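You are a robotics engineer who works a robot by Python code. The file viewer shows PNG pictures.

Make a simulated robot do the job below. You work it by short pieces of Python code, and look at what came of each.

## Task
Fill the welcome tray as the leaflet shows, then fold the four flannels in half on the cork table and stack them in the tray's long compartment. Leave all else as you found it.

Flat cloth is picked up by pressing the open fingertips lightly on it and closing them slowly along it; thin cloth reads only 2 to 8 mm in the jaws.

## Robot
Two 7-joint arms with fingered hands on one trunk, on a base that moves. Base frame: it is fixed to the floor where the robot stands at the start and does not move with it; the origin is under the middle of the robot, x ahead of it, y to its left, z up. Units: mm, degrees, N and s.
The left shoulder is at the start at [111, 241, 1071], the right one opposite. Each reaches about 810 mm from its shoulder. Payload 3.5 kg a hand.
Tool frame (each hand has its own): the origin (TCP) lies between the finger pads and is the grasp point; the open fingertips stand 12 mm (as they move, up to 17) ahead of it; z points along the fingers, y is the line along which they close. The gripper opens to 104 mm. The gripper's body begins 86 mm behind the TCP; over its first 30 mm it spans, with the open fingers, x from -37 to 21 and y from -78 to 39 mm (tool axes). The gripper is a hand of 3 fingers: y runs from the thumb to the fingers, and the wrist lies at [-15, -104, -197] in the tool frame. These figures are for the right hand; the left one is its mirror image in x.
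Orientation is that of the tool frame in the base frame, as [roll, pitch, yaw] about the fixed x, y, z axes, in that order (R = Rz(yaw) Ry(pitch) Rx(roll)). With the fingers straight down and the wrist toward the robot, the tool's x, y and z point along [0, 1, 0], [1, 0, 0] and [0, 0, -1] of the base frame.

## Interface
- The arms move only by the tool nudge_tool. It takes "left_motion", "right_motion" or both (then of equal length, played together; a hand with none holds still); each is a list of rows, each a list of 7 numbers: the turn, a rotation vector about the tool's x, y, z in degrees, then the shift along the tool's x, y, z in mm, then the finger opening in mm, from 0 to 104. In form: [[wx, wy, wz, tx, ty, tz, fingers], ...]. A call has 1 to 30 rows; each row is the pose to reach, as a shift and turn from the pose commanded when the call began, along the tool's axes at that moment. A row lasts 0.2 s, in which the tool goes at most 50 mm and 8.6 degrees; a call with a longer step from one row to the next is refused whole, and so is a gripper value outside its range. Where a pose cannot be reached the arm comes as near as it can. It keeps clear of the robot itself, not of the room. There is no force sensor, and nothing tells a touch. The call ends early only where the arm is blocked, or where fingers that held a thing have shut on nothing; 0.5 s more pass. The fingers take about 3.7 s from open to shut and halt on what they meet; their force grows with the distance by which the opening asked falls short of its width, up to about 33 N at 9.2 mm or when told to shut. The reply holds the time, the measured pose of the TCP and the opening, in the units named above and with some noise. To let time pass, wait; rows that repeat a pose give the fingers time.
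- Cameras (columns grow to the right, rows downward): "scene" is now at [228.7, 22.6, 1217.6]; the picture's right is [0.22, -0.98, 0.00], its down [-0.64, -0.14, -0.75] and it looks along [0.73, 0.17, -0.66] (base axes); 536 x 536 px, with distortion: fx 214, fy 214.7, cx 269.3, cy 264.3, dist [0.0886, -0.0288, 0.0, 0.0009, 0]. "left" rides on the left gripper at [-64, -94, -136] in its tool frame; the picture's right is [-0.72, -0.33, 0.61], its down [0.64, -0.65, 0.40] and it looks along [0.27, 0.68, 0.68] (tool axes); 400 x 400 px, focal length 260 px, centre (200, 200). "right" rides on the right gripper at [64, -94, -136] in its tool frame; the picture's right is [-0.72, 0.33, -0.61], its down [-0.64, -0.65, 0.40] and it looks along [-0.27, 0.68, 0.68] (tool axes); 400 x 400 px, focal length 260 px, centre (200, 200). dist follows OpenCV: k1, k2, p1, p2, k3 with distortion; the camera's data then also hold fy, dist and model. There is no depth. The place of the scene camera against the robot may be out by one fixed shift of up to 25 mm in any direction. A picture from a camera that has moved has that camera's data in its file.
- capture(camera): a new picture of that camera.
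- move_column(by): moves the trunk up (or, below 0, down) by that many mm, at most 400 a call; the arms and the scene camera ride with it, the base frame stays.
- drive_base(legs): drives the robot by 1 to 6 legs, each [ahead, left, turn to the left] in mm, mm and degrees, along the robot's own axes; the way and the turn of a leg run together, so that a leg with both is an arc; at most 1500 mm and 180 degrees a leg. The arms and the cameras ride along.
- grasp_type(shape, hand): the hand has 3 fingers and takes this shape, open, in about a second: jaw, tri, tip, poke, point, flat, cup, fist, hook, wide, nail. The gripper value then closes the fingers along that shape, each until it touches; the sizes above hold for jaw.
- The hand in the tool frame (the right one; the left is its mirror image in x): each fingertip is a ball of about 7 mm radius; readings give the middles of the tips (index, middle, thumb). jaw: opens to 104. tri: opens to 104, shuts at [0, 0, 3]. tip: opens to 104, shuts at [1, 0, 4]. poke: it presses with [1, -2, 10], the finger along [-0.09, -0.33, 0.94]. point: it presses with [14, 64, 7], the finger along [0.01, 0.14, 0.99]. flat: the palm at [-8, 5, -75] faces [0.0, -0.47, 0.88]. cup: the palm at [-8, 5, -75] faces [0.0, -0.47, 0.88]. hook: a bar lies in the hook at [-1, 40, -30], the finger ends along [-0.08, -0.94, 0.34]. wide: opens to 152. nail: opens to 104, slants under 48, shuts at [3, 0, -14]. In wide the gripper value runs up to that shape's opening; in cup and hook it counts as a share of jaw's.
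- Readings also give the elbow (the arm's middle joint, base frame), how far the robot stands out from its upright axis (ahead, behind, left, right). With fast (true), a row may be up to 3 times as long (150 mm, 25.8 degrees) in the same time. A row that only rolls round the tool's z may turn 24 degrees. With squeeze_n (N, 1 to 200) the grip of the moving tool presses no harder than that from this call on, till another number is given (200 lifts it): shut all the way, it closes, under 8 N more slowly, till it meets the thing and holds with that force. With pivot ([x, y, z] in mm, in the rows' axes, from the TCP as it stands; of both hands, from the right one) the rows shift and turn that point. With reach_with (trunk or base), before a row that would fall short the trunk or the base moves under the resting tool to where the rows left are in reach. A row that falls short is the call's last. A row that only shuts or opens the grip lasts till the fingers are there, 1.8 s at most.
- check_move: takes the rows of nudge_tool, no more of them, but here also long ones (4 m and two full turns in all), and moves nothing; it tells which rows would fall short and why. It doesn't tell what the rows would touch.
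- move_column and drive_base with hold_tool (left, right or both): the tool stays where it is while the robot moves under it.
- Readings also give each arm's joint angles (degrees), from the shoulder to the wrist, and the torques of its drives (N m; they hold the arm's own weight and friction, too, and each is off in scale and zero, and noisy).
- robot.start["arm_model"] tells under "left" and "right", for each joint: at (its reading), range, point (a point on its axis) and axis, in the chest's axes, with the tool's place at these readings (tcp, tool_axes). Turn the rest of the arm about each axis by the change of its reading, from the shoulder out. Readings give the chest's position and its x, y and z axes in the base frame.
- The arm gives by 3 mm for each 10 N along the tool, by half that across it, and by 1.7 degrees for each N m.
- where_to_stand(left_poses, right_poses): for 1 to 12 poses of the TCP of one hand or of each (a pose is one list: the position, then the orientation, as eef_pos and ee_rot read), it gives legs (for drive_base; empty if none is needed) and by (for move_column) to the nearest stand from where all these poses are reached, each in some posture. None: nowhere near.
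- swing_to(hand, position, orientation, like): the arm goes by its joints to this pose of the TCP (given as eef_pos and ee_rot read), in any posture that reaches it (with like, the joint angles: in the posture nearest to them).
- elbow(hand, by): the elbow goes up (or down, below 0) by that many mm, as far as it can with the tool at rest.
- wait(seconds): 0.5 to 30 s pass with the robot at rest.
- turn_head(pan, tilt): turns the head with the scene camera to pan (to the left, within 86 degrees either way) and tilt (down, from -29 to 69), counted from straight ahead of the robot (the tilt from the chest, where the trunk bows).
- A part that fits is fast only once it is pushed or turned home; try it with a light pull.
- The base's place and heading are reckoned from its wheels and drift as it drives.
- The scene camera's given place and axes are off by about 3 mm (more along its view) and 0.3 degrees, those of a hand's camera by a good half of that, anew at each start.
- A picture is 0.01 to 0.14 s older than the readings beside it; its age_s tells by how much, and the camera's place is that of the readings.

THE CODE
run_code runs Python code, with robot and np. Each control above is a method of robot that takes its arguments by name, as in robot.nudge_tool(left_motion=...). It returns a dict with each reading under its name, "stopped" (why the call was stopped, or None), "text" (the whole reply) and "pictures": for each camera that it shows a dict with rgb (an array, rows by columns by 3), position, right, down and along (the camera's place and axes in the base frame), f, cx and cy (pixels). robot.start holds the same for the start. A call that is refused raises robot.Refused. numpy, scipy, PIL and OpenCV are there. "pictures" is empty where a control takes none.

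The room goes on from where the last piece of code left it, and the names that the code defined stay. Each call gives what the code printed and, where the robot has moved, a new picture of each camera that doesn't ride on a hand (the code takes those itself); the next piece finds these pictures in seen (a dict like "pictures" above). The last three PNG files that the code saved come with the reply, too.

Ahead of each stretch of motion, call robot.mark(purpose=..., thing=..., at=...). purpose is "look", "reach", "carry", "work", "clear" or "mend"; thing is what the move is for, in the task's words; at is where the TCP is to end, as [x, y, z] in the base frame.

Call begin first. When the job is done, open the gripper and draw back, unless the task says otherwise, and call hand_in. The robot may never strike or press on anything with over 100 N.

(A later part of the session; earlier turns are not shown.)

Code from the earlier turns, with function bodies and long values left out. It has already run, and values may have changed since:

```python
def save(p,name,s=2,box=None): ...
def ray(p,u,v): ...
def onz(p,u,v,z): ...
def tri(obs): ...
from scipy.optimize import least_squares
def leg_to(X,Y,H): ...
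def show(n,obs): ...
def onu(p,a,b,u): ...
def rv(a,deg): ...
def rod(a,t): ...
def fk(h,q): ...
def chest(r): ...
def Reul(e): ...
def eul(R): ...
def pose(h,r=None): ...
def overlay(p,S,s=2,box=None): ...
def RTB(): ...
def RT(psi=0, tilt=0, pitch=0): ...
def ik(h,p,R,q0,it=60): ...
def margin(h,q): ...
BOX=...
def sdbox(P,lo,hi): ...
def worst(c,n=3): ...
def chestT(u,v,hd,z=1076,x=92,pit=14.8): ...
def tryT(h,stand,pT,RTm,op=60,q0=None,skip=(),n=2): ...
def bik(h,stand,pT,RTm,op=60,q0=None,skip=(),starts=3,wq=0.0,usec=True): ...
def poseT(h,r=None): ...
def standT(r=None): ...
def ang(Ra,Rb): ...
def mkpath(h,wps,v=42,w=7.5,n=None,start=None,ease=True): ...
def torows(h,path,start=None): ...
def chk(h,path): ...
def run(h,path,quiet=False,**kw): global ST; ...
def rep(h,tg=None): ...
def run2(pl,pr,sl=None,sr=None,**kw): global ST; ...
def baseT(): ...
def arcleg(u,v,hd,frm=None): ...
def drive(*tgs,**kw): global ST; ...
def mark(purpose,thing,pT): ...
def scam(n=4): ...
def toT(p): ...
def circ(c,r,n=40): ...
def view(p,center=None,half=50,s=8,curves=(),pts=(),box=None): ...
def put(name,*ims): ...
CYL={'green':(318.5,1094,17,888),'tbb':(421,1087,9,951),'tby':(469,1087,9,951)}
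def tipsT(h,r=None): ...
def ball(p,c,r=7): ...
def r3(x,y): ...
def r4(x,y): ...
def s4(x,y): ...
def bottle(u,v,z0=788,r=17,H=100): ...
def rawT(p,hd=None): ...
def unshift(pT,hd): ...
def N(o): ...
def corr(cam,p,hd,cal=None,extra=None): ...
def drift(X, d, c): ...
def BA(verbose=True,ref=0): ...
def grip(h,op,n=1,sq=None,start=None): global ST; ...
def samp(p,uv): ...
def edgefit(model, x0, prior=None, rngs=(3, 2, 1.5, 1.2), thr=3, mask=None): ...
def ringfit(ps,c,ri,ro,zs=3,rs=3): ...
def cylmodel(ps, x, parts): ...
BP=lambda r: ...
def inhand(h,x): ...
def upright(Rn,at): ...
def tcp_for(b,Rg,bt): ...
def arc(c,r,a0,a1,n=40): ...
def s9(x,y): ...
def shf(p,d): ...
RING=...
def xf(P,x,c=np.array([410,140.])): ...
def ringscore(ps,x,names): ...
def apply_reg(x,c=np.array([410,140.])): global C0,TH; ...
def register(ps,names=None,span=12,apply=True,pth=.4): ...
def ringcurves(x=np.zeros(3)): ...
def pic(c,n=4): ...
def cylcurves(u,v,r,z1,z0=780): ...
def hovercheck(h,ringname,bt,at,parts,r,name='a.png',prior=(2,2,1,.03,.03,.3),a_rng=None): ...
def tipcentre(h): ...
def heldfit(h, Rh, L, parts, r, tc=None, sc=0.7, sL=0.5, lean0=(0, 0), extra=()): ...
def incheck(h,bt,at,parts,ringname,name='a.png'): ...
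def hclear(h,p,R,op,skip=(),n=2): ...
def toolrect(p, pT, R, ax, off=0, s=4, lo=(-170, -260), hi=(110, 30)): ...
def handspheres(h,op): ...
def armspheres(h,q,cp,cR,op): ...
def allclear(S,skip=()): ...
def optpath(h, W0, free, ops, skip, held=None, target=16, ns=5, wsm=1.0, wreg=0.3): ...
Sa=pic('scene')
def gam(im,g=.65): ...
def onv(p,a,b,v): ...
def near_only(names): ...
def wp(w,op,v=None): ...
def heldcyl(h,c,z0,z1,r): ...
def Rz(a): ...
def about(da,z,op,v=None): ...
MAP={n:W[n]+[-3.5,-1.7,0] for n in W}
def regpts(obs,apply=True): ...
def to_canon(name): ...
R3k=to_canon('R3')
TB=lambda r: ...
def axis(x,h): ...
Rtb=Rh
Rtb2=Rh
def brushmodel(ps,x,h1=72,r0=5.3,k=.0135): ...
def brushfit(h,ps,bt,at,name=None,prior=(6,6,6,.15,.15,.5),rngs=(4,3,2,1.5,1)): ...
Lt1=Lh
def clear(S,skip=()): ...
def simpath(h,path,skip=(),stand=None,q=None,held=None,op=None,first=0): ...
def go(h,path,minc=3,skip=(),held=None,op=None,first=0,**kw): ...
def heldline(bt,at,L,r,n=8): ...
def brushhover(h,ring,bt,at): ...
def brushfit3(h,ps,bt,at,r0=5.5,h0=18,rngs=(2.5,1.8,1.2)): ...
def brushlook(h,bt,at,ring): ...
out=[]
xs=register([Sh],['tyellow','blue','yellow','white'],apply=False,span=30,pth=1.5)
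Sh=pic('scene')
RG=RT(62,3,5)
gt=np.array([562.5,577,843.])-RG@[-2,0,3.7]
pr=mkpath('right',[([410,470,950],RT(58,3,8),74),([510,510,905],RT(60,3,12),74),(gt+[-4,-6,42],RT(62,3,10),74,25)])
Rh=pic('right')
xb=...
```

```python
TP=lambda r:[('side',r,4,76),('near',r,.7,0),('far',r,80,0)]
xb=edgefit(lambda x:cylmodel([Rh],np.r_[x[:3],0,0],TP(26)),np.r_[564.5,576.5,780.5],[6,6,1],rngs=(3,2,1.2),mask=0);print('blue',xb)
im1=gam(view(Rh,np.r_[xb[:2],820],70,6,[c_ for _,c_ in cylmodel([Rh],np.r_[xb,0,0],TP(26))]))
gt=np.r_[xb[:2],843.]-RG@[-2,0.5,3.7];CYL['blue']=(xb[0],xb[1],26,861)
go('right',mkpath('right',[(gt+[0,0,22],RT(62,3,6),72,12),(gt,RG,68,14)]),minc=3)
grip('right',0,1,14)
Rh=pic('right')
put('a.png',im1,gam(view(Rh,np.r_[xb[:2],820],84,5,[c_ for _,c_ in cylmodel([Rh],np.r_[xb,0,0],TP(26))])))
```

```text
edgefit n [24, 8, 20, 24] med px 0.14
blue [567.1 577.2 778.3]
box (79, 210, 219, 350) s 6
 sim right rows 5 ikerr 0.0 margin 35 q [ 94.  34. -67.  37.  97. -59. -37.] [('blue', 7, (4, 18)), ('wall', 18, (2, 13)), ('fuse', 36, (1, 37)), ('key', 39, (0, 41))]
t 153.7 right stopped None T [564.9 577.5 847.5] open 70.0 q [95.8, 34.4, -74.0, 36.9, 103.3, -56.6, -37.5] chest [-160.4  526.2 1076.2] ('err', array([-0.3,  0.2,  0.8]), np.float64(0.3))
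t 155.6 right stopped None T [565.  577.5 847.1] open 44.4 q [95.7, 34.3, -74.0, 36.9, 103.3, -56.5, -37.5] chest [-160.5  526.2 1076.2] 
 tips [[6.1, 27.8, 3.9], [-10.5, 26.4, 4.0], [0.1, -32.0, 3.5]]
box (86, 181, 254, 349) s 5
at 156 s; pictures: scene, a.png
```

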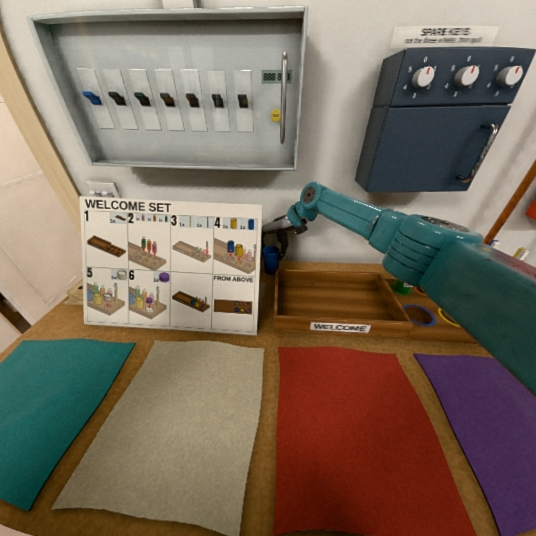

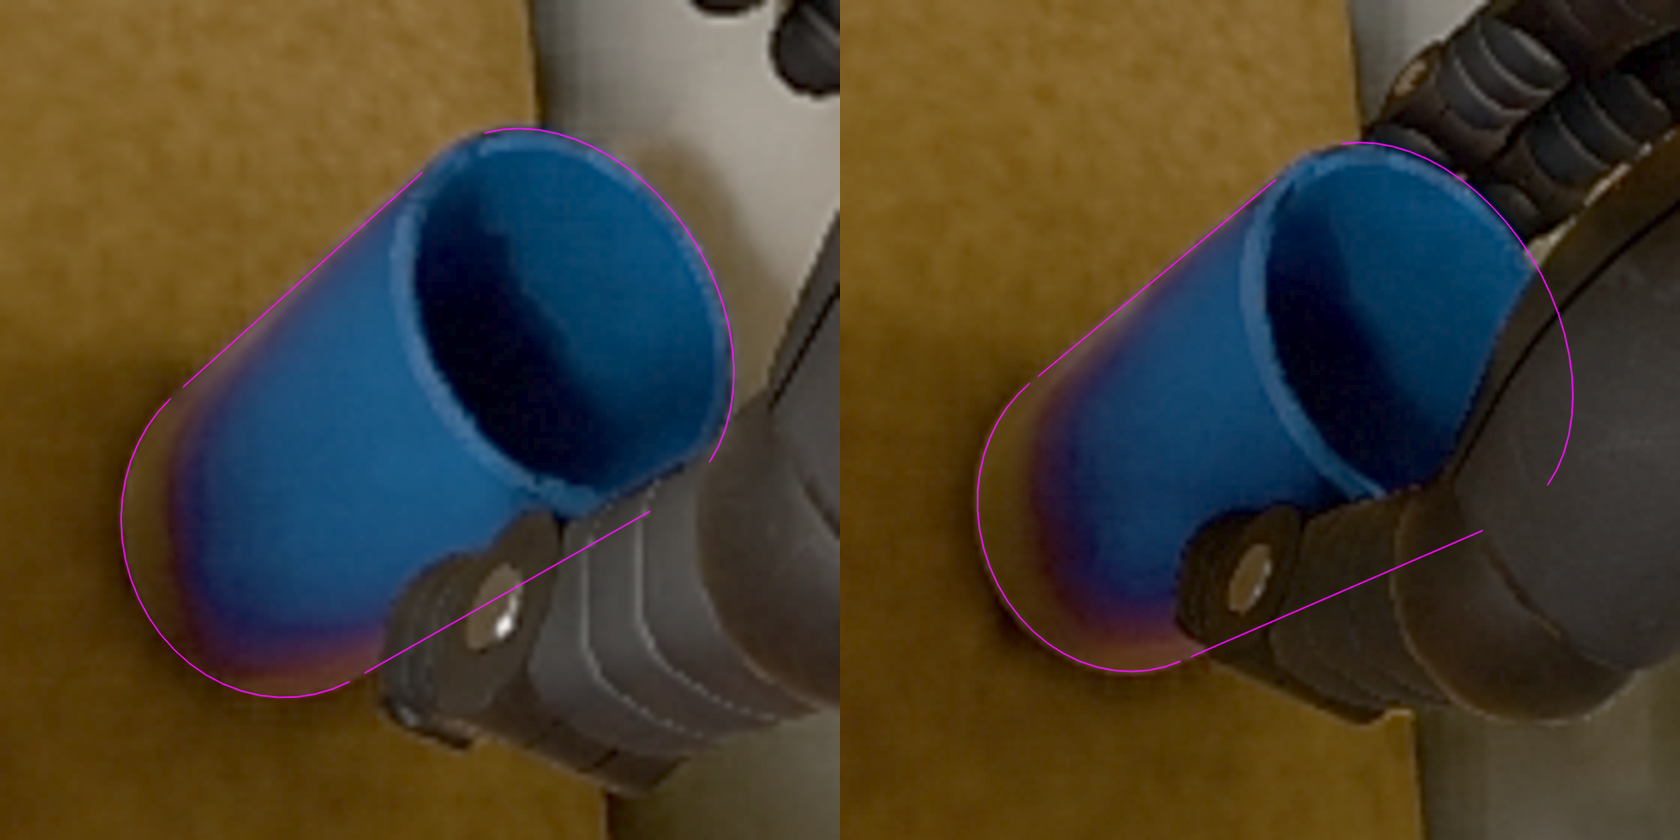

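```python
del CYL['blue']
p,R=poseT('right');tc,rr=tipcentre('right');print(tc,rr)
cb=p+R@tc;bt=R.T@(np.r_[cb[:2],780.5]-p);at=R.T@[0,0,1.]
def heldring(bt,at,r,H,n=10):
    e1=np.cross(at,[0,1.,0]);e1/=np.linalg.norm(e1);e2=np.cross(at,e1);a=np.linspace(0,2*np.pi,n,endpoint=False)[:,None]
    return np.vstack([np.c_[bt+(r-5)*(np.cos(a)*e1+np.sin(a)*e2)+h*at,np.full(n,5.)] for h in (5,H/2,H-5)])
HELD=heldring(bt,at,26,80)
Rg2=upright(RT(42,3,5),at);c=RING['blue']
pr=mkpath('right',[(p+[-2,-2,35],R,0,22),(p+[-25,-22,72],R,0,28),([450,470,925],RT(52,3,5),0),([375,300,922],Rg2,0),(tcp_for([c[0],c[1]+2,843],Rg2,bt),Rg2,0,30),(tcp_for([c[0],c[1],824],Rg2,bt),Rg2,0,15)])
mark('carry','blue tumbler',tcp_for([c[0],c[1],792],Rg2,bt))
go('right',pr,minc=8,held=HELD,op=45,skip=('table',))
TP=lambda r:[('side',r,4,74),('near',r,.7,0)]
x,xr,Rh,Sh=hovercheck('right','blue',bt,at,TP,25.4,prior=(2,2,.5,.05,.05,.5))
print(bt)
```

```text
[ 0.2 -1.8  3.8] 30.187430851265294
 sim right rows 17 ikerr 0.0 margin 26 q [ 98. 117. -85. 112. 110. -49. -23.] [('trayblock', 13, (16, 54)), ('traylong', 14, (13, 63)), ('wall', 22, (0, 13)), ('fuse', 26, (2, 37))]
t 159.4 right stopped None T [364.5 221.3 890.5] open 43.9 q [107.7, 116.7, -90.3, 111.0, 107.1, -53.7, -22.0] chest [-160.1  526.4 1075.2] ('err', array([ 1.1, -0.1, -0.1]), np.float64(0.45))
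  edgefit n [17, 0, 6, 18, 18, 1] med px 0.12
held [363.  221.4 823.9   0.   -0.   25.6] lean [ 0.6 -1.6] in tool [-2.6 -6.9 66.2]
  edgefit n [40, 40] med px 0.29
ring [363.2 220.1] map [362.1 220.7]
box (80, 205, 220, 345) s 6.5
box (393, 270, 457, 334) s 10
[-2.8 -7.3 66.2]
at 159 s; pictures: scene, a.png
```

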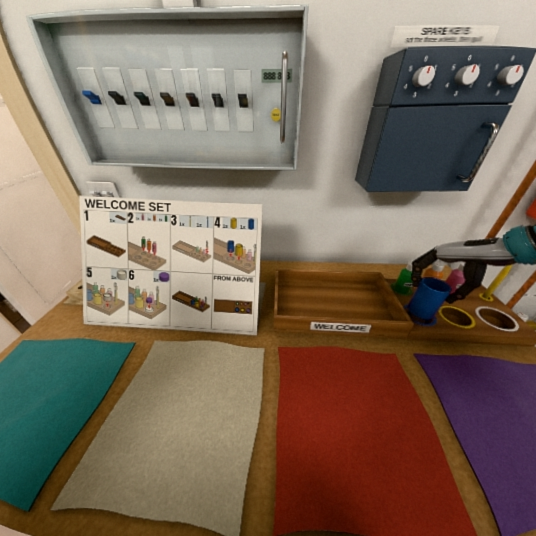

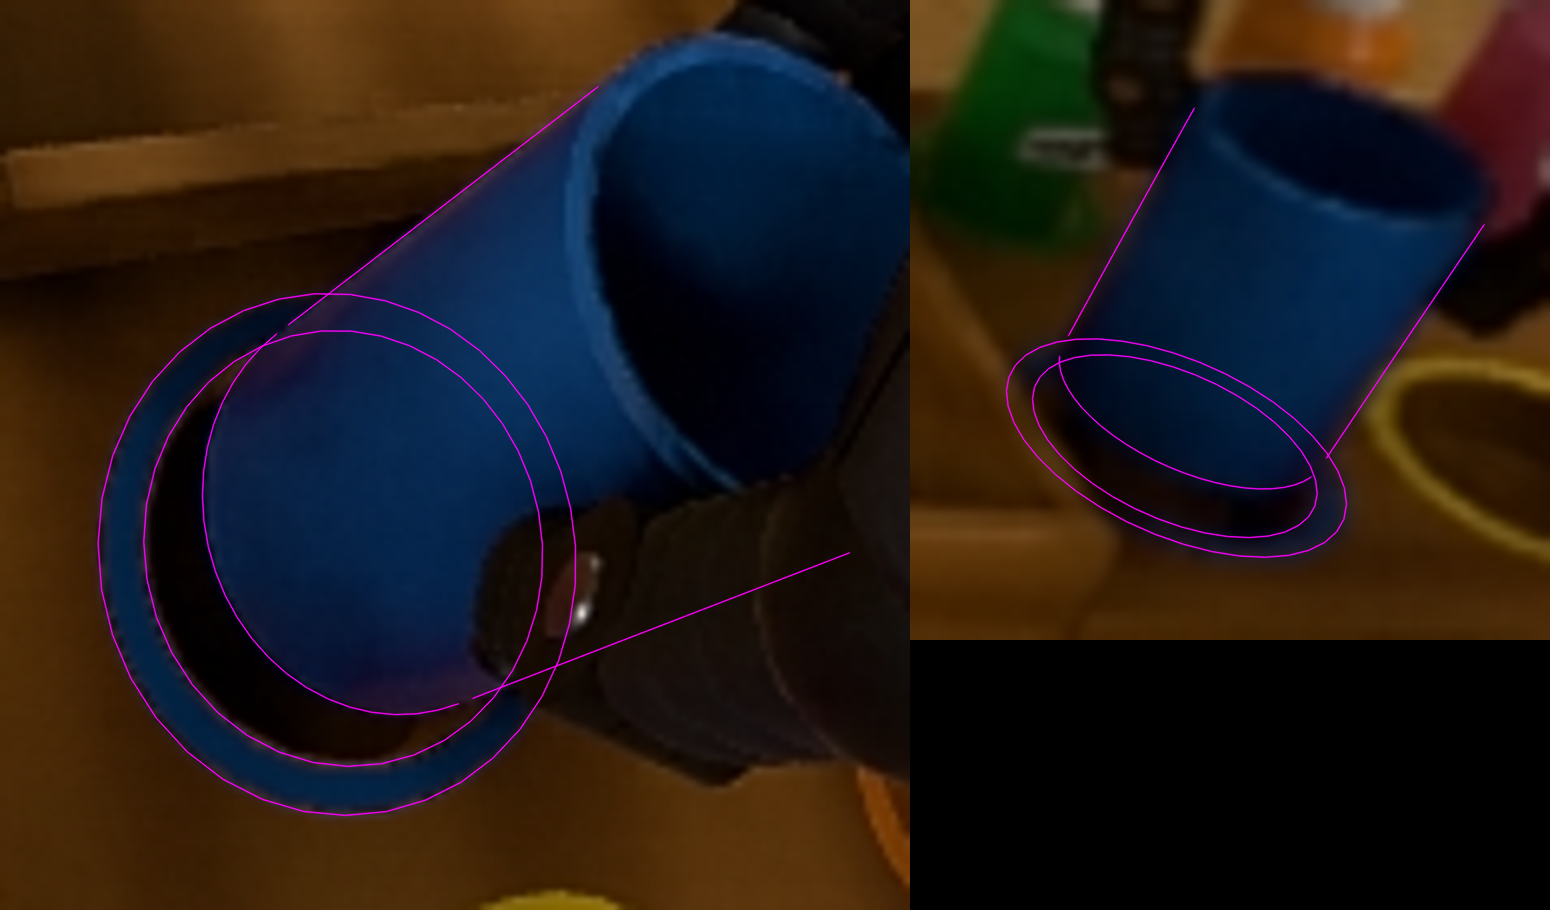

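```python
def tumbfit(h,ps,x0,r=25.5,H=78):
    def md(y):
        o=cylmodel(ps[:1],y[:5],[('side',y[5],4,70),('near',y[5],.7,0),('near',y[5]-3,y[6],0)]);return [o[0 if h=='right' else 1]]+o[2:]+[(ps[0],(o[1 if h=='right' else 0][1])[:4])]+cylmodel(ps[1:],y[:5],[('side',y[5],4,60)])
    y=edgefit(md,np.r_[x0[:5],r,H],[2,2,.3,.03,.03,.3,2],rngs=(2.5,1.5,1),thr=1.5);print('tumbler',y,'lean',y[3:5]*57.3);return y
y=tumbfit('right',[Rh,Sh],x)
bt,at=inhand('right',(y[:5]+x[:5])/2);Rg2=upright(RT(42,3,5),at);c=xr
pr=mkpath('right',[(tcp_for([c[0],c[1],817],Rg2,bt),Rg2,0,5),(tcp_for([c[0],c[1],804],Rg2,bt),Rg2,0,6)])
go('right',pr,op=45)
e=poseT('right')[0]-pr[-1][0]
if e[2]<1.5: go('right',mkpath('right',[(tcp_for([c[0],c[1],790.5],Rg2,bt),Rg2,0,6)]),op=45)
Rh=incheck('right',bt,at,TP(25.5),'blue')
```

```text
edgefit n [25, 25, 19, 3, 25, 25] med px 0.14
tumbler [363.  221.3 823.9   0.   -0.   25.6  79.3] lean [ 0.6 -1.5]
 sim right rows 6 ikerr 0.0 margin 30 q [104. 117. -92. 112. 105. -49. -22.] [('traylong', 29, (5, 0)), ('green', 32, (5, 11)), ('greencap', 32, (5, 13)), ('trayblock', 46, (5, 18))]
t 160.9 right stopped None T [364.  221.4 870.7] open 43.9 q [106.2, 116.9, -92.9, 112.5, 104.1, -49.6, -21.1] chest [-160.1  526.4 1075.2] ('err', array([ 0.1, -0.5,  0.1]), np.float64(0.25))
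 sim right rows 4 ikerr 0.0 margin 30 q [103. 117. -94. 112. 105. -46. -23.] [('traylong', 17, (3, 0)), ('green', 28, (3, 12)), ('greencap', 30, (3, 13)), ('trayblock', 33, (3, 18))]
t 162.2 right stopped None T [364.1 222.2 858.6] open 43.9 q [105.6, 116.6, -94.9, 112.4, 103.7, -47.3, -22.2] chest [-160.5  526.5 1075.3] ('err', array([0.2, 0.3, 1.5]), np.float64(0.44))
box (83, 204, 223, 344) s 6
at 162 s; pictures: scene, a.png
```

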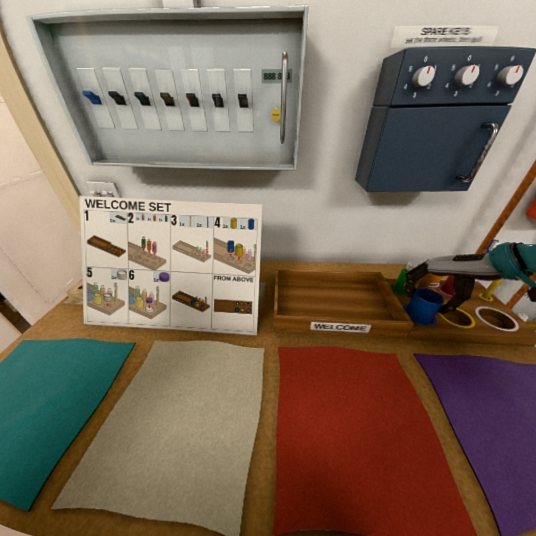

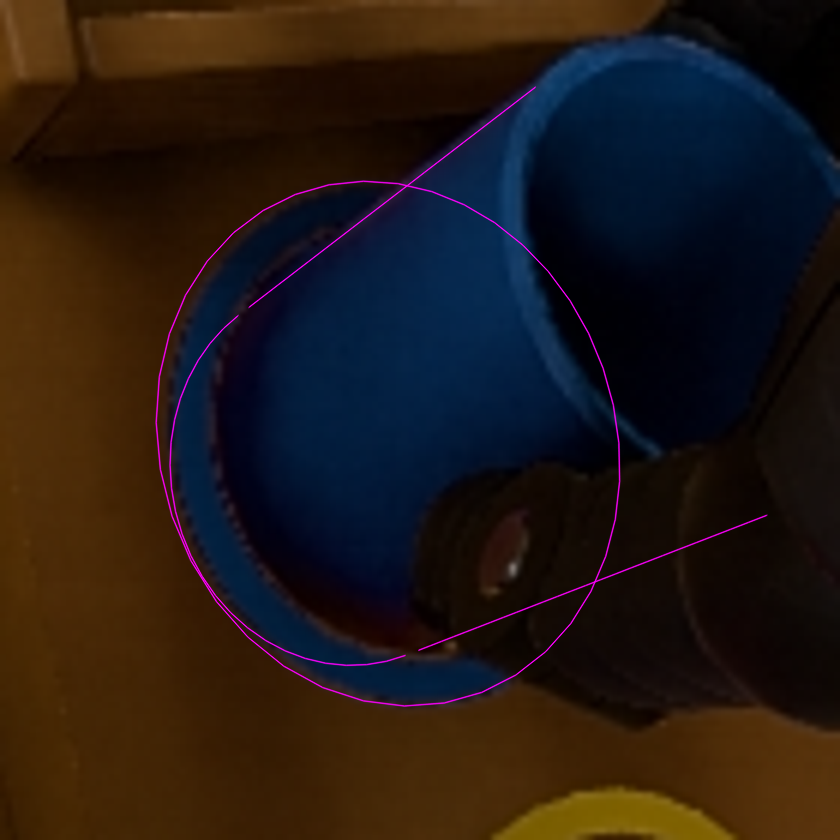

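```python
mark('clear','blue tumbler',[240,450,1000])
grip('right',68)
CYL['blue']=(362,220.7,26,872)
p,R=poseT('right')
go('right',mkpath('right',[(p+[0,0,45],R,68,25),([300,270,975],RT(45),68),([290,470,1000],RT(60),68)]),minc=3)
xd=edgefit(lambda x:[(q,circ(np.r_[x[:2],x[2]],r_,50)) for q in (Lt1,) for r_ in (x[3],x[3]-3)]+[(q,arc(np.r_[x[:2],x[2]],r_,-30,170)) for q in (Rtb,) for r_ in (x[3],x[3]-3)]+cylmodel([Rtb,Rtb2],np.r_[x[:2],780.5,0,0],[('side',x[3],2,30)])[0::2],np.r_[566,975,816,29.5],[10,10,5,2],rngs=(5,4,3,2,1.2));print('dish',xd)
cv_=cylcurves(xd[0],xd[1],xd[3],xd[2],780.5)+[circ([xd[0],xd[1],xd[2]-10],xd[3]-3)]
put('a.png',gam(view(Lt1,xd[:3],35,9,cv_)),gam(view(Rtb,xd[:3]-[0,0,15],45,7,cv_)),gam(view(Rtb2,xd[:3]-[0,0,15],45,7,cv_)))
R3s=R3k
print('switch toggles',tri([(Lt1,405/3,163/3),(R3s,722/3,55/3)]),tri([(Lt1,395/3,222/3),(R3s,668/3,5/3)]))
print('switch plate',tri([(Lt1,365/3,132/3),(R3s,803/3,40/3)]),tri([(Lt1,470/3,189/3),(R3s,705/3,152/3)]))
print('frame foot',onz(Lt1,1115/3,660/3,0),onz(Lt1,1118/3,612/3,0),'knot',tri([(Lt1,606/3,466/3),(R3s,380/3,142/3)]))
print('table back-left',onz(Lt1,675/3,430/3,780))
S4s=to_canon('S4');print('frame edges',[(lambda o,d:o+d*(612-o[0])/d[0])(*ray(S4s,a/2,b/2)) for a,b in ((403,0),(468,0),(455,440),(490,440))])
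print('far jamb',onz(S4s,188/2,744/2,0),onz(S4s,222/2,690/2,0),'leaf',onz(S4s,243/2,680/2,10),onz(S4s,318/2,540/2,10))
```

```text
t 163.5 right stopped None T [364.  222.2 856.7] open 67.6 q [105.5, 116.7, -95.3, 112.4, 103.7, -46.9, -22.2] chest [-160.1  526.4 1075.2] 
 tips [[5.7, 41.3, 3.3], [-10.8, 40.8, 4.2], [-0.3, -41.8, 3.6]]
 sim right rows 11 ikerr 0.1 margin 13 q [102.  78. -58. 129.  94. -79.  23.] [('blue', 4, (0, 18)), ('traylong', 26, (0, 0)), ('green', 27, (0, 10)), ('greencap', 30, (0, 13))]
t 166.2 right stopped None T [ 289.6  470.3 1000. ] open 67.8 q [102.9, 78.0, -59.0, 128.6, 94.0, -79.0, 23.4] chest [-160.2  526.2 1075.4] ('err', array([-0.4,  0.3,  0. ]), np.float64(0.32))
  edgefit n [36, 44, 25, 32, 22, 20] med px 0.35
dish [556.3 966.4 822.3  27.9]
box (207, 11, 277, 81) s 9
box (144, 326, 234, 416) s 7
box (166, 326, 256, 416) s 7
switch toggles (array([ 595.4, 1064. , 1012.9]), [2.9, 2.9]) (array([ 598.2, 1096.8, 1009.7]), [4.6, 4.6])
switch plate (array([ 626.9, 1041.1, 1033.7]), [0.1, 0.1]) (array([ 631.5, 1040.6,  963.8]), [0.1, 0.1])
frame foot [ 620.9 1222.6    0. ] [ 626.  1159.1    0. ] knot (array([ 622.4, 1187.4,  828.4]), [1.1, 1.1])
table back-left [ 614.7 1146.9  780. ]
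frame edges [array([ 612. , 1220.7, 1375.5]), array([ 612. , 1157. , 1375.5]), array([ 612. , 1226.3,  921.4]), array([ 612. , 1168.8,  921.5])]
far jamb [ 632.2 2070.1    0. ] [ 800.  2079.3    0. ] leaf [ 826.7 2027.8   10. ] [1565.1 2104.7   10. ]
at 166 s; pictures: scene, a.png
```

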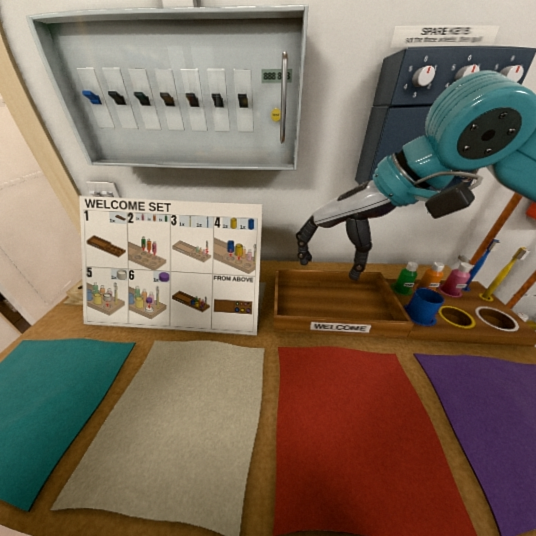

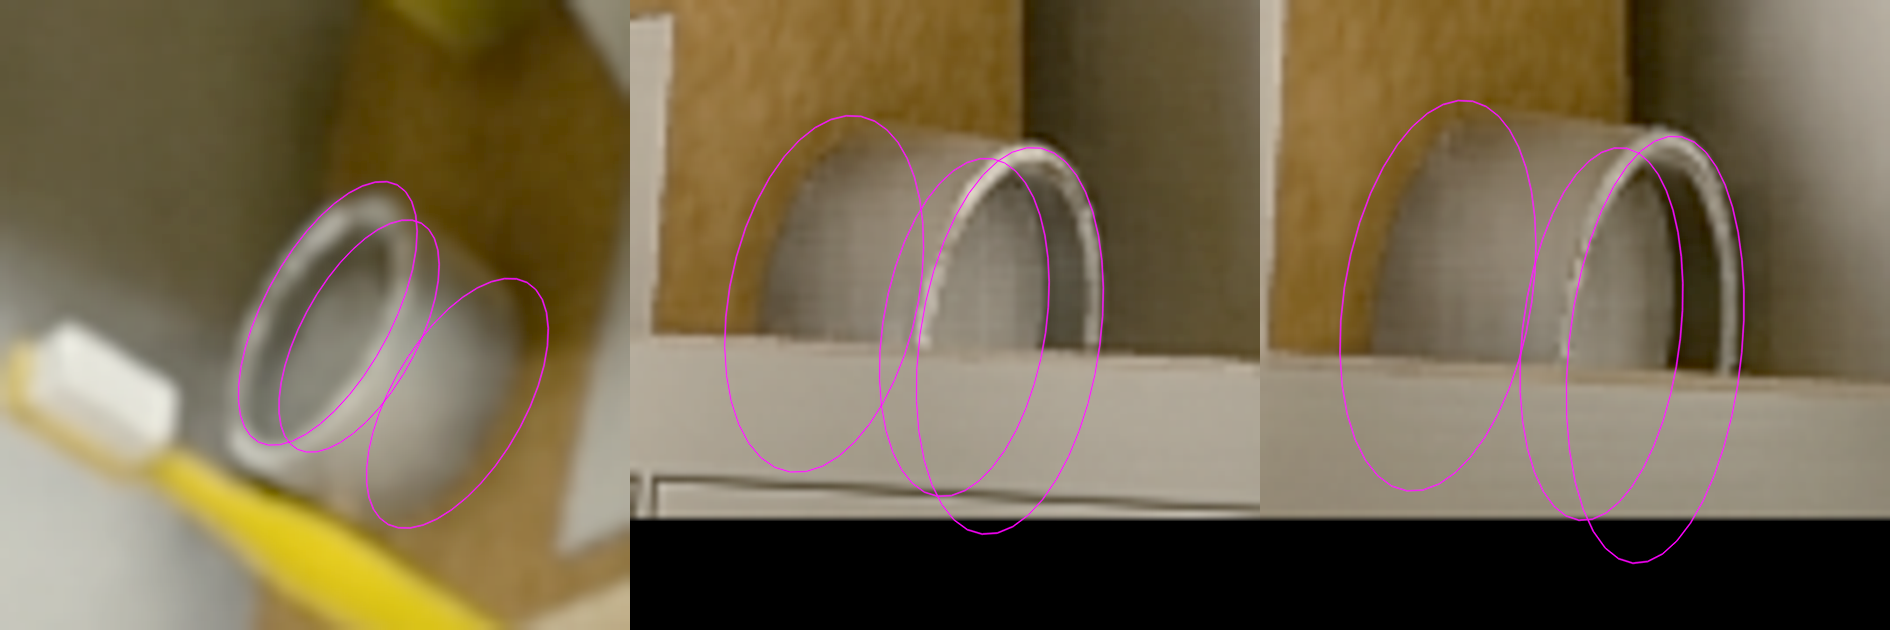

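```python
BOX['switch']=([620,1036,958],[640,1130,1038]);BOX['toggles']=([592,1055,990],[630,1108,1022]);BOX['frame']=([616,1152,0],[800,1230,2200]);BOX['table']=([0,0,740],[616,1146,780])
BOX['farjamb']=([616,2060,0],[800,2700,2200])
CYL['dish']=(563,967,29.5,819);CYL['yellow']=(562,848,26,860)
out=[]
for psi in range(-100,-59,5):
  for tilt in (-10,-5,0,5,10):
    for pitch in (5,10,15):
      R=RT(psi,tilt,pitch);g=np.array([562,848,842.])-R@[2,0,3.7]
      w=hclear('left',g,R,70,('yellow',),3)
      out.append((w[0][1],psi,tilt,pitch,w))
for o in sorted(out,key=lambda o:-o[0])[:12]: print(o)
```

```text
(28, -95, 10, 10, [('leaflet', 28, 38), ('strut', 29, 38), ('fuse', 33, 37)])
(25, -90, 5, 10, [('leaflet', 25, 38), ('strut', 26, 38), ('wall', 30, 37)])
(24, -85, 0, 10, [('leaflet', 24, 38), ('wall', 24, 37), ('strut', 25, 38)])
(23, -100, 10, 10, [('wall', 23, 37), ('toggles', 31, 37), ('switch', 31, 37)])
(23, -95, 10, 15, [('toggles', 23, 37), ('switch', 32, 37), ('leaflet', 33, 38)])
(23, -90, 10, 15, [('leaflet', 23, 38), ('strut', 24, 38), ('toggles', 33, 37)])
(22, -100, 10, 5, [('fuse', 22, 37), ('wall', 26, 37), ('leaflet', 31, 38)])
(22, -95, 10, 5, [('fuse', 22, 37), ('strut', 22, 38), ('leaflet', 22, 38)])
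(22, -90, 5, 15, [('toggles', 22, 37), ('switch', 29, 37), ('wall', 30, 37)])
(20, -90, 5, 5, [('leaflet', 20, 38), ('strut', 21, 38), ('fuse', 21, 37)])
(20, -85, 0, 5, [('leaflet', 20, 38), ('fuse', 21, 37), ('strut', 22, 38)])
(20, -85, 5, 15, [('strut', 20, 38), ('leaflet', 20, 38), ('toggles', 30, 37)])
at 166 s; pictures: none, as the robot has not moved
```

```python
GY=np.r_[np.array([562,848,842.])-RT(-92,8,10)@[2,0,3.7],-92,8,10]
sk=near_only(['wall','fuse','leaflet','strut','yellow','dish','switch','toggles','frame','tbstand'])
WinY=optpath('left',[[500,1180,930,-80,8,22],[535,1060,905,-88,8,24],[552,950,895,-92,8,24],[558,862,888,-92,8,22],GY],[1,2,3],[72,72,72,72,70],sk,target=24)
Rq=RT(*GY[3:]);HY=heldring(Rq.T@(np.array([562,848,780.5])-GY[:3]),Rq.T@[0,0,1.],26,80)
sk2=near_only(['wall','fuse','leaflet','strut','dish','switch','toggles','frame','tbstand','table','plate'])
WoutY=optpath('left',[GY+[0,2,10,0,0,2],[558,880,885,-92,8,20],[555,940,902,-92,8,20],[540,1050,908,-88,8,16],[490,1180,925,-80,8,10]],[1,2,3],[46]*5,sk2,held=HY,target=24)
def fullsim(h,st,W,op,skip,held=None,q0=None):
    s=chestT(*st);q=bik(h,s,W[0][:3],RT(*W[0][3:]),op,q0=q0 if q0 is not None else [95,50,-70,100,80,-60,0],starts=1,wq=.02)[0]
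    pa=mkpath(h,[wp(w,op) for w in W[1:]],start=(np.array(W[0][:3]),RT(*W[0][3:])))
    print(st,q,end=' ');return simpath(h,pa,skip=skip,stand=s,q=q,held=held)
for st in [(0,1400,-55),(30,1400,-55),(60,1420,-60),(0,1400,-45),(100,1430,-70),(40,1410,-70),(-40,1370,-45),(100,1450,-80)]:
    fullsim('left',st,WinY,72,('yellow',))
```

```text
[ 531.8 1053.9  937.2  -92.8   16.3   26.2] [('leaflet', 42, 7), ('toggles', 50, 32)]
[ 548.2  944.5  943.8 -106.2   26.3   31.1] [('leaflet', 24, 27), ('toggles', 37, 35)]
[ 538.3  875.8  955.6 -119.    40.2   40. ] [('leaflet', 20, 27), ('toggles', 23, 37)]
[559.5 848.7 845.3 -92.    8.   10. ] [('yellow', 7, 9), ('leaflet', 21, 38)]
[ 565.4  828.5  915.5 -101.    26.7   36.7] [('table', 16, 43), ('leaflet', 21, 38)]
[ 557.8  899.7  932.7 -101.1   28.5   40.6] [('toggles', 23, 37), ('wall', 24, 40)]
[ 531.2 1026.8  931.7  -92.8   20.1   29.2] [('leaflet', 24, 27), ('dish', 46, 43)]
[ 490. 1180.  925.  -80.    8.   10.] [('leaflet', 35, 8), ('tbstand', 54, 44)]
(0, 1400, -55) [ 92.  95. -76. 144.  52. -42.  41.]  sim left rows 16 ikerr 0.3 margin 0 q [ 97.  22. -83.  52.  80. -41.  -9.] [('leaflet', -3, (11, 38)), ('fuse', 9, (12, 37)), ('toggles', 16, (15, 41)), ('strut', 25, (15, 38))]
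(30, 1400, -55) [ 94.  92. -76. 144.  56. -45.  40.]  sim left rows 16 ikerr 26.7 margin 0 q [ 97.  23. -84.  60.  73. -42.   2.] [('leaflet', -3, (11, 38)), ('toggles', 6, (15, 42)), ('fuse', 9, (12, 37)), ('frame', 17, (10, 44))]
(60, 1420, -60) [ 98.  93. -78. 144.  60. -48.  40.]  sim left rows 16 ikerr 58.6 margin 0 q [ 96.  29. -85.  68.  66. -43.  12.] [('toggles', -6, (15, 43)), ('frame', -6, (12, 45)), ('leaflet', -3, (11, 38)), ('fuse', 9, (12, 37))]
(0, 1400, -45) [ 81.  74. -63. 140.  48. -52.  40.]  sim left rows 16 ikerr 9.4 margin 8 q [ 98. -10. -70.  10.  89. -42. -40.] [('leaflet', -3, (11, 38)), ('fuse', 9, (12, 37)), ('toggles', 24, (7, 37)), ('strut', 25, (15, 38))]
(100, 1430, -70) [104. 108. -80. 144.  77. -47.  27.]  sim left rows 16 ikerr 116.9 margin 0 q [ 95.  45. -84.  86.  56. -48.  28.] [('frame', -50, (13, 45)), ('toggles', -29, (15, 43)), ('wall', -17, (14, 44)), ('switch', -12, (15, 43))]
(40, 1410, -70) [103. 124. -85. 144.  81. -35.  12.]  sim left rows 16 ikerr 67.9 margin 0 q [ 98.  51. -89.  82.  66. -41.  18.] [('frame', -12, (13, 45)), ('toggles', -11, (15, 43)), ('leaflet', -3, (11, 38)), ('fuse', 9, (12, 37))]
(-40, 1370, -45) [ 84.  83. -68. 135.  57. -41.  30.]  sim left rows 16 ikerr 5.9 margin 9 q [ 98.  -4. -68.  11.  91. -45. -45.] [('leaflet', -3, (11, 38)), ('fuse', 9, (12, 37)), ('toggles', 24, (7, 37)), ('strut', 25, (15, 38))]
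(100, 1450, -80) [100. 131. -81. 144.  90. -36.   9.]  sim left rows 16 ikerr 122.0 margin 0 q [ 94.  60. -85.  92.  55. -46.  31.] [('frame', -53, (13, 45)), ('toggles', -28, (15, 43)), ('wall', -20, (15, 44)), ('switch', -15, (15, 43))]
at 166 s; pictures: none, as the robot has not moved
```

```python
sk=near_only(['wall','fuse','leaflet','strut','dish','switch','toggles','frame','tbstand'])
WinY=optpath('left',[[300,1110,980,-45,5,10],[440,1115,935,-60,8,15],[525,1040,910,-82,8,20],[552,945,895,-92,8,22],[558,860,886,-92,8,22],GY],[1,2,3],[72,72,72,72,72,70],sk,target=24,wreg=3)
sk2=near_only(['wall','fuse','leaflet','strut','dish','switch','toggles','frame','tbstand'])
WoutY=optpath('left',[GY+[0,2,12,0,0,3],[558,880,885,-92,8,22],[553,945,902,-92,8,22],[528,1040,908,-84,8,18],[440,1115,935,-60,8,12],[300,1110,980,-45,8,10]],[1,2,3,4],[46]*6,sk2,held=HY,target=22,wreg=3)
for st in [(0,1400,-55),(0,1390,-50),(-30,1370,-50),(-60,1350,-50),(20,1400,-50),(-20,1380,-55),(-60,1340,-45)]:
    fullsim('left',st,WinY,72,('yellow',))
```

```text
[ 433.5 1103.8  937.1  -61.8    8.2   15.9] [('leaflet', 31, 2), ('tbstand', 106, 18)]
[ 517.7 1051.1  904.5  -80.3   16.2   27.6] [('leaflet', 23, 4), ('tbstand', 88, 18)]
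[545.8 982.3 877.7 -90.4  32.3  45.2] [('dish', 23, 18), ('tbstand', 30, 38)]
[558. 860. 886. -92.   8.  22.] [('toggles', 5, 37), ('leaflet', 17, 38)]
[559.5 848.7 845.3 -92.    8.   10. ] [('toggles', 8, 37), ('leaflet', 18, 38)]
[562.2 873.7 872.7 -94.7  20.3  25. ] [('toggles', 20, 37), ('leaflet', 21, 38)]
[551.4 941.4 914.1 -92.6  14.   26.4] [('leaflet', 20, 38), ('toggles', 26, 37)]
[ 521.3 1036.5  916.6  -82.     8.8   19.3] [('toggles', 26, 35), ('dish', 27, 43)]
[ 434.5 1102.2  938.1  -62.3    7.7   13. ] [('leaflet', 22, 7), ('tbstand', 42, 43)]
[ 300. 1110.  980.  -45.    8.   10.] [('leaflet', 35, 4), ('tbstand', 62, 42)]
(0, 1400, -55) [ 141.   18.  -96.  138.   82. -101.  124.]  sim left rows 17 ikerr 6.8 margin 0 q [103.  22. -98.  52.  92. -35.  -8.] [('toggles', 9, (13, 37)), ('leaflet', 15, (13, 38)), ('fuse', 20, (14, 37)), ('dish', 21, (9, 18))]
(0, 1390, -50) [ 139.   15.  -95.  136.   80. -100.  122.]  sim left rows 17 ikerr 0.3 margin 2 q [102.  13. -96.  43.  97. -36. -15.] [('toggles', 9, (13, 37)), ('leaflet', 15, (13, 38)), ('fuse', 20, (14, 37)), ('dish', 21, (9, 18))]
(-30, 1370, -50) [ 138.   23.  -94.  141.   78. -100.  119.]  sim left rows 17 ikerr 10.4 margin 1 q [ 113.   11. -132.   43.  -33.   25.  143.] [('toggles', 9, (13, 37)), ('leaflet', 15, (13, 38)), ('fuse', 20, (14, 37)), ('dish', 21, (9, 18))]
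(-60, 1350, -50) [ 136.   31.  -94.  144.   76. -101.  113.]  sim left rows 17 ikerr 15.4 margin 0 q [ 112.   15. -127.   41.  -35.   28.  139.] [('toggles', 9, (13, 37)), ('leaflet', 15, (13, 38)), ('fuse', 20, (14, 37)), ('dish', 21, (9, 18))]
(20, 1400, -50) [140.  10. -95. 132.  82. -99. 124.]  sim left rows 17 ikerr 0.3 margin 3 q [102.  11. -96.  45.  93. -36. -10.] [('toggles', 9, (13, 37)), ('leaflet', 15, (13, 38)), ('fuse', 20, (14, 37)), ('dish', 21, (9, 18))]
(-20, 1380, -55) [ 140.   24.  -96.  143.   82. -101.  123.]  sim left rows 17 ikerr 26.5 margin 1 q [103.  26. -99.  55.  94. -34. -11.] [('toggles', 9, (13, 37)), ('leaflet', 15, (13, 38)), ('fuse', 20, (14, 37)), ('dish', 21, (9, 18))]
(-60, 1340, -45) [ 134.   27.  -92.  142.   74. -100.  112.]  sim left rows 17 ikerr 2.6 margin 0 q [ 107.    6. -122.   28.  -34.   35.  134.] [('toggles', 9, (13, 37)), ('leaflet', 11, (16, 42)), ('fuse', 20, (14, 37)), ('dish', 21, (9, 18))]
at 166 s; pictures: none, as the robot has not moved
```

```python
def optpath(h,W0,free,ops,skip,held=None,target=16,ns=5,wsm=1.,wreg=.3,low={}):
    W0=np.array(W0,float);HS=[handspheres(h,o) for o in ops];sc=np.array([1,1,1,2.5,2.5,2.5])
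    def cl(W,i,t):
        w=W[i]*(1-t)+W[i+1]*t;R=RT(*w[3:]);S=HS[i]*(1-t)+HS[i+1]*t
        if held is not None:S=np.vstack([S,held])
        S[:,:3]=S[:,:3]@R.T+w[:3];return clear(S,skip)
    def f(x):
        W=W0.copy();W[free]+=x.reshape(-1,6)/sc;o=[]
        for i in range(len(W)-1):
            for t in np.arange(1,ns+1)/ns:
                o.append([max(0,low.get(k,target)-v[0])**1.5 for k,v in cl(W,i,t).items()])
        o.append((np.diff(W,2,axis=0)*sc).ravel()*.12*wsm);o.append(x*.1*wreg)
        return np.concatenate(o)
    so=least_squares(f,np.zeros(6*len(free)),max_nfev=40,x_scale=10)
    W=W0.copy();W[free]+=so.x.reshape(-1,6)/sc
    for i in range(len(W)-1): print(W[i+1],min([worst(cl(W,i,t),3) for t in np.arange(1,9)/8],key=lambda a:a[0][1]))
    return W
sk=near_only(['wall','fuse','leaflet','strut','dish','switch','toggles','frame','tbstand','yellow'])
GY=np.r_[np.array([562,848,842.])-RT(-95,11,10)@[2,0,3.7],-95,11,10]
WinY=optpath('left',[[475,1150,985,-80,5,5],[515,1060,925,-85,10,18],[545,950,892,-92,14,22],[556,860,882,-95,14,18],GY],[1,2,3],[72,72,72,72,70],sk,target=22,wreg=3,low={'yellow':7,'dish':15})
Rq=RT(*GY[3:]);HY=heldring(Rq.T@(np.array([562,848,780.5])-GY[:3]),Rq.T@[0,0,1.],26,80)
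WoutY=optpath('left',[GY+[0,2,12,0,0,2],[556,885,885,-95,14,20],[548,950,902,-92,14,20],[515,1060,920,-85,10,15],[475,1150,975,-80,10,10]],[1,2,3],[46]*5,sk2,held=HY,target=22,wreg=3,low={'dish':14})
for st in [(0,1400,-55),(0,1390,-50),(-30,1380,-50),(20,1410,-50),(-20,1390,-55)]:
    fullsim('left',st,WinY,72,('yellow',))
```

```text
[ 515.3 1053.5  928.1  -86.1   10.3   17.5] [('leaflet', 31, 8), ('toggles', 61, 31), ('strut', 78, 2)]
[546.3 946.5 890.3 -93.4  15.9  24.2] [('leaflet', 26, 27), ('toggles', 55, 32), ('strut', 62, 2)]
[558.7 858.9 870.3 -97.1  18.8  22.9] [('yellow', 15, 18), ('toggles', 21, 37), ('leaflet', 24, 37)]
[559.4 848.8 845.2 -95.   11.   10. ] [('yellow', 5, 0), ('leaflet', 25, 38), ('toggles', 25, 37)]
[560.1 878.1 873.7 -96.6  20.8  22.9] [('toggles', 20, 37), ('leaflet', 21, 38), ('fuse', 37, 37)]
[547.2 947.1 906.5 -93.6  15.2  22.8] [('dish', 12, 43), ('toggles', 28, 37), ('leaflet', 34, 38)]
[ 515.3 1052.   929.1  -86.1   10.9   16.2] [('dish', 23, 43), ('toggles', 31, 35), ('leaflet', 36, 29)]
[ 475. 1150.  975.  -80.   10.   10.] [('leaflet', 31, 8), ('tbstand', 53, 43), ('toggles', 66, 13)]
(0, 1400, -55) [104.  72. -65. 134.  78. -77.  37.]  sim left rows 12 ikerr 0.1 margin 11 q [ 95.  22. -78.  53.  76. -42. -12.] [('toggles', 17, (10, 41)), ('leaflet', 19, (7, 38)), ('strut', 27, (11, 38)), ('fuse', 34, (11, 37))]
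(0, 1390, -50) [105.  65. -67. 131.  77. -76.  36.]  sim left rows 12 ikerr 0.1 margin 14 q [ 95.  13. -78.  45.  79. -42. -18.] [('leaflet', 19, (7, 38)), ('toggles', 20, (10, 41)), ('strut', 27, (11, 38)), ('fuse', 34, (11, 37))]
(-30, 1380, -50) [103.  69. -66. 128.  79. -74.  29.]  sim left rows 12 ikerr 0.1 margin 17 q [ 95.  13. -75.  39.  83. -43. -27.] [('leaflet', 19, (7, 38)), ('toggles', 21, (7, 37)), ('strut', 27, (11, 38)), ('fuse', 34, (11, 37))]
(20, 1410, -50) [107.  60. -69. 131.  75. -78.  41.]  sim left rows 12 ikerr 0.1 margin 14 q [ 96.   8. -79.  40.  79. -41. -17.] [('leaflet', 19, (7, 38)), ('toggles', 19, (10, 41)), ('strut', 27, (11, 38)), ('fuse', 34, (11, 37))]
(-20, 1390, -55) [102.  76. -64. 132.  80. -75.  32.]  sim left rows 12 ikerr 0.1 margin 13 q [ 94.  24. -77.  52.  78. -43. -17.] [('leaflet', 19, (7, 38)), ('toggles', 19, (10, 41)), ('strut', 27, (11, 38)), ('fuse', 34, (11, 37))]
at 166 s; pictures: none, as the robot has not moved
```

```python
mark('reach','yellow tumbler',GY[:3])
drive((-262,1330,0),(-12,1388,-52))
ST=robot.turn_head(pan=15,tilt=35)
Lh=pic('left');Sh=pic('scene');Rh=pic('right')
save(Lh,'a.png',3);save(Sh,'b.png',2)
print(poseT('left'))
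```

```text
t 173.1 stopped None baseT [  -3.8 1379.8  -54.9] L [ 454.  1102.4  999.8] R [  25.7  853.8 1000.4]
(array([ 454.5, 1101.9,  999.4]), array([[ 1., -0., -0.],
       [-0., -1., -0.],
       [-0.,  0., -1.]]))
at 175 s; pictures: scene, a.png, b.png
```

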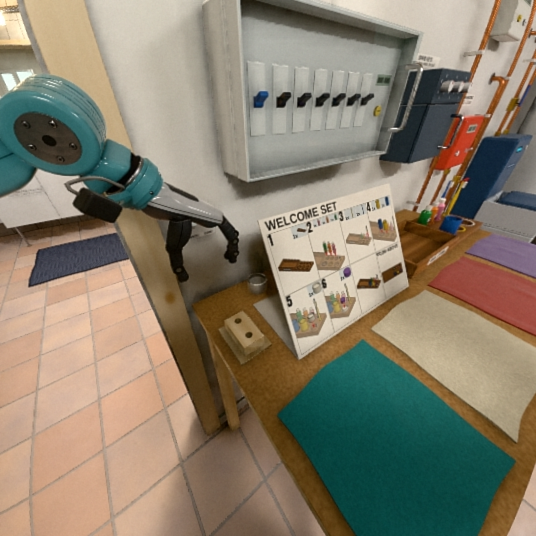

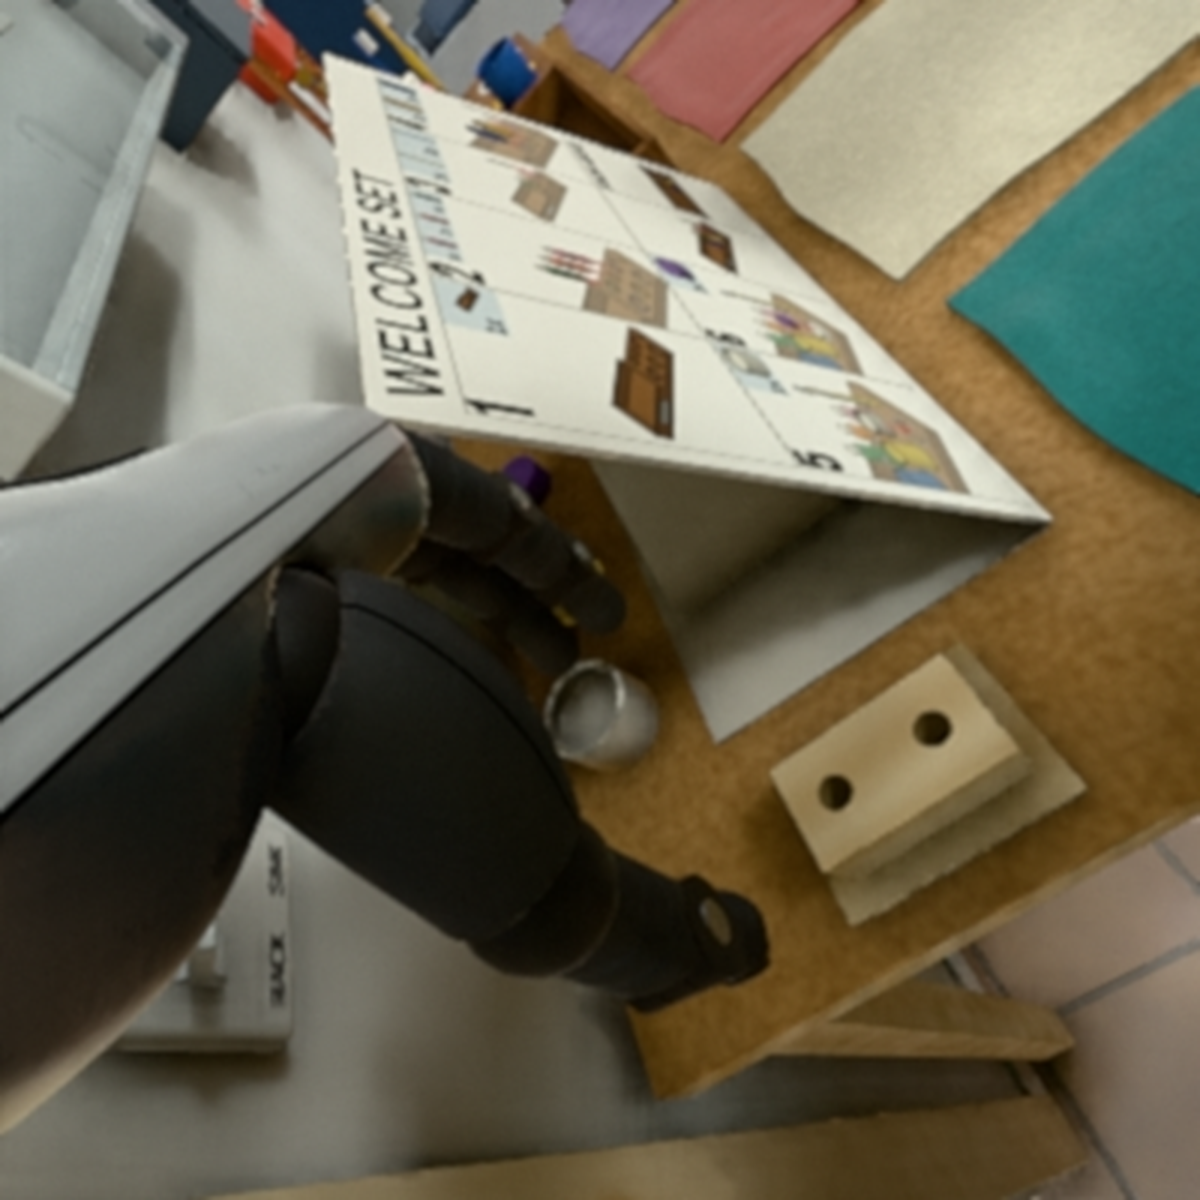

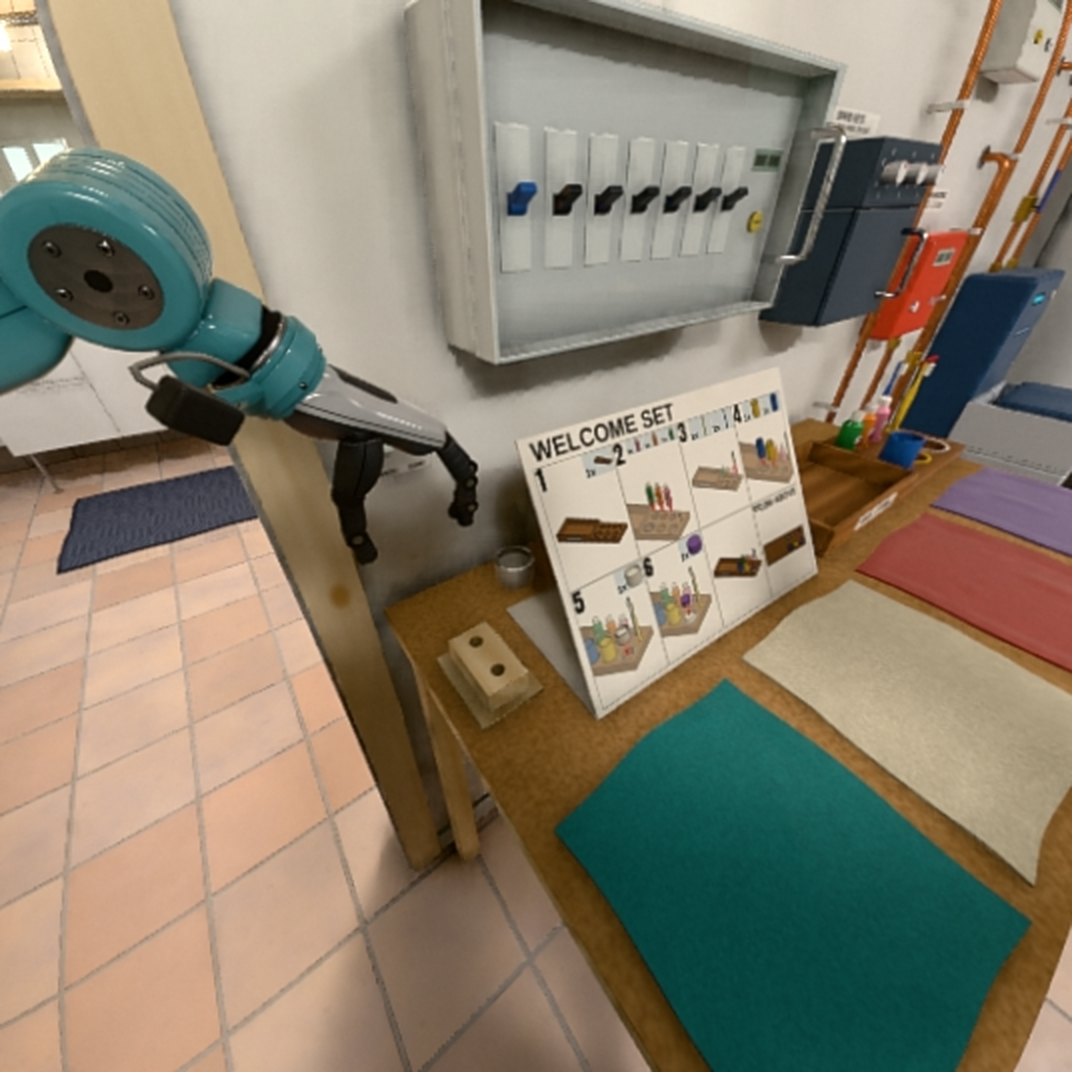

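```python
MAP['holeB']=np.array([415.7,1085,815.4]);MAP['holeY']=np.array([462.6,1085,815.4]);MAP['tabBL']=np.array([614.7,1146.9,780])
for n in ('crTR','redTL'): MAP[n][2]=782.5
regpts([('holeB',Lh,931/3,728/3),('holeY',Lh,835/3,792/3),('tealTR',Lh,947/3,303/3),('crTL',Lh,899/3,281/3),('crTR',Lh,742/3,147/3),('holeB',Sh,498/2,670/2),('holeY',Sh,476/2,642/2),('tealTL',Sh,554/2,831/2),('tealTR',Sh,726/2,679/2),('crTL',Sh,743/2,658/2),('tealBR',Sh,1031/2,924/2),('crBL',Sh,1035/2,883/2)])
Lh=pic('left');Sh=pic('scene');print(baseT(),poseT('left')[0])
print('leaf BL',tri([(Lh,1052/3,520/3),(Sh,599/2,719/2)]),'TL',tri([(Lh,367/3,410/3),(Sh,516/2,440/2)]),'TR',tri([(Lh,324/3,53/3),(Sh,779/2,368/2)]))
print('plate',tri([(Lh,716/3,743/3),(Sh,506/2,609/2)]),'fuse corner',tri([(Lh,72/3,400/3),(Sh,497/2,364/2)]))
print('table BL',tri([(Lh,655/3,1098/3),(Sh,385/2,609/2)]),'dish',tri([(Lh,586/3,712/3),(Sh,513/2,558/2)]))
print('strut foot',onz(Lh,680/3,622/3,784))
print('switch corner',(lambda o,d:o+d*(623-o[0])/d[0])(*ray(Lh,290/3,1035/3)),'toggle',(lambda o,d:o+d*(1100-o[1])/d[1])(*ray(Lh,178/3,977/3)))
```

```text
reg [-12.48 -19.12  -3.33] res [ 0.59 -0.21  0.99 -0.96  0.05  0.65 -0.13  0.35  0.06  0.31  0.51 -0.28  0.73 -0.07  0.35 -0.94 -0.85 -0.27 -1.01 -0.21 -0.15 -0.83 -0.48  1.87 -1.67]
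[ -17.8 1381.9  -51.6] [ 455.6 1131.   999.4]
leaf BL (array([ 322.2, 1022.1,  785.5]), [0.1, 0.1]) TL (array([ 470.1, 1016.6, 1046.4]), [0.4, 0.4]) TR (array([ 453.3,  594.7, 1043.4]), [1.9, 1.9])
plate (array([ 515.1, 1013.2,  782.1]), [0.1, 0.1]) fuse corner (array([ 523.6, 1000.2, 1100.9]), [0.6, 0.6])
table BL (array([ 625. , 1143.3,  772.5]), [0.5, 0.5]) dish (array([566. , 966.6, 814.7]), [0.9, 0.9])
strut foot [501.2 933.4 784. ]
switch corner [ 623.  1120.2  969.4] toggle [ 631.4 1100.  1002.8]
at 175 s; pictures: none, as the robot has not moved
```

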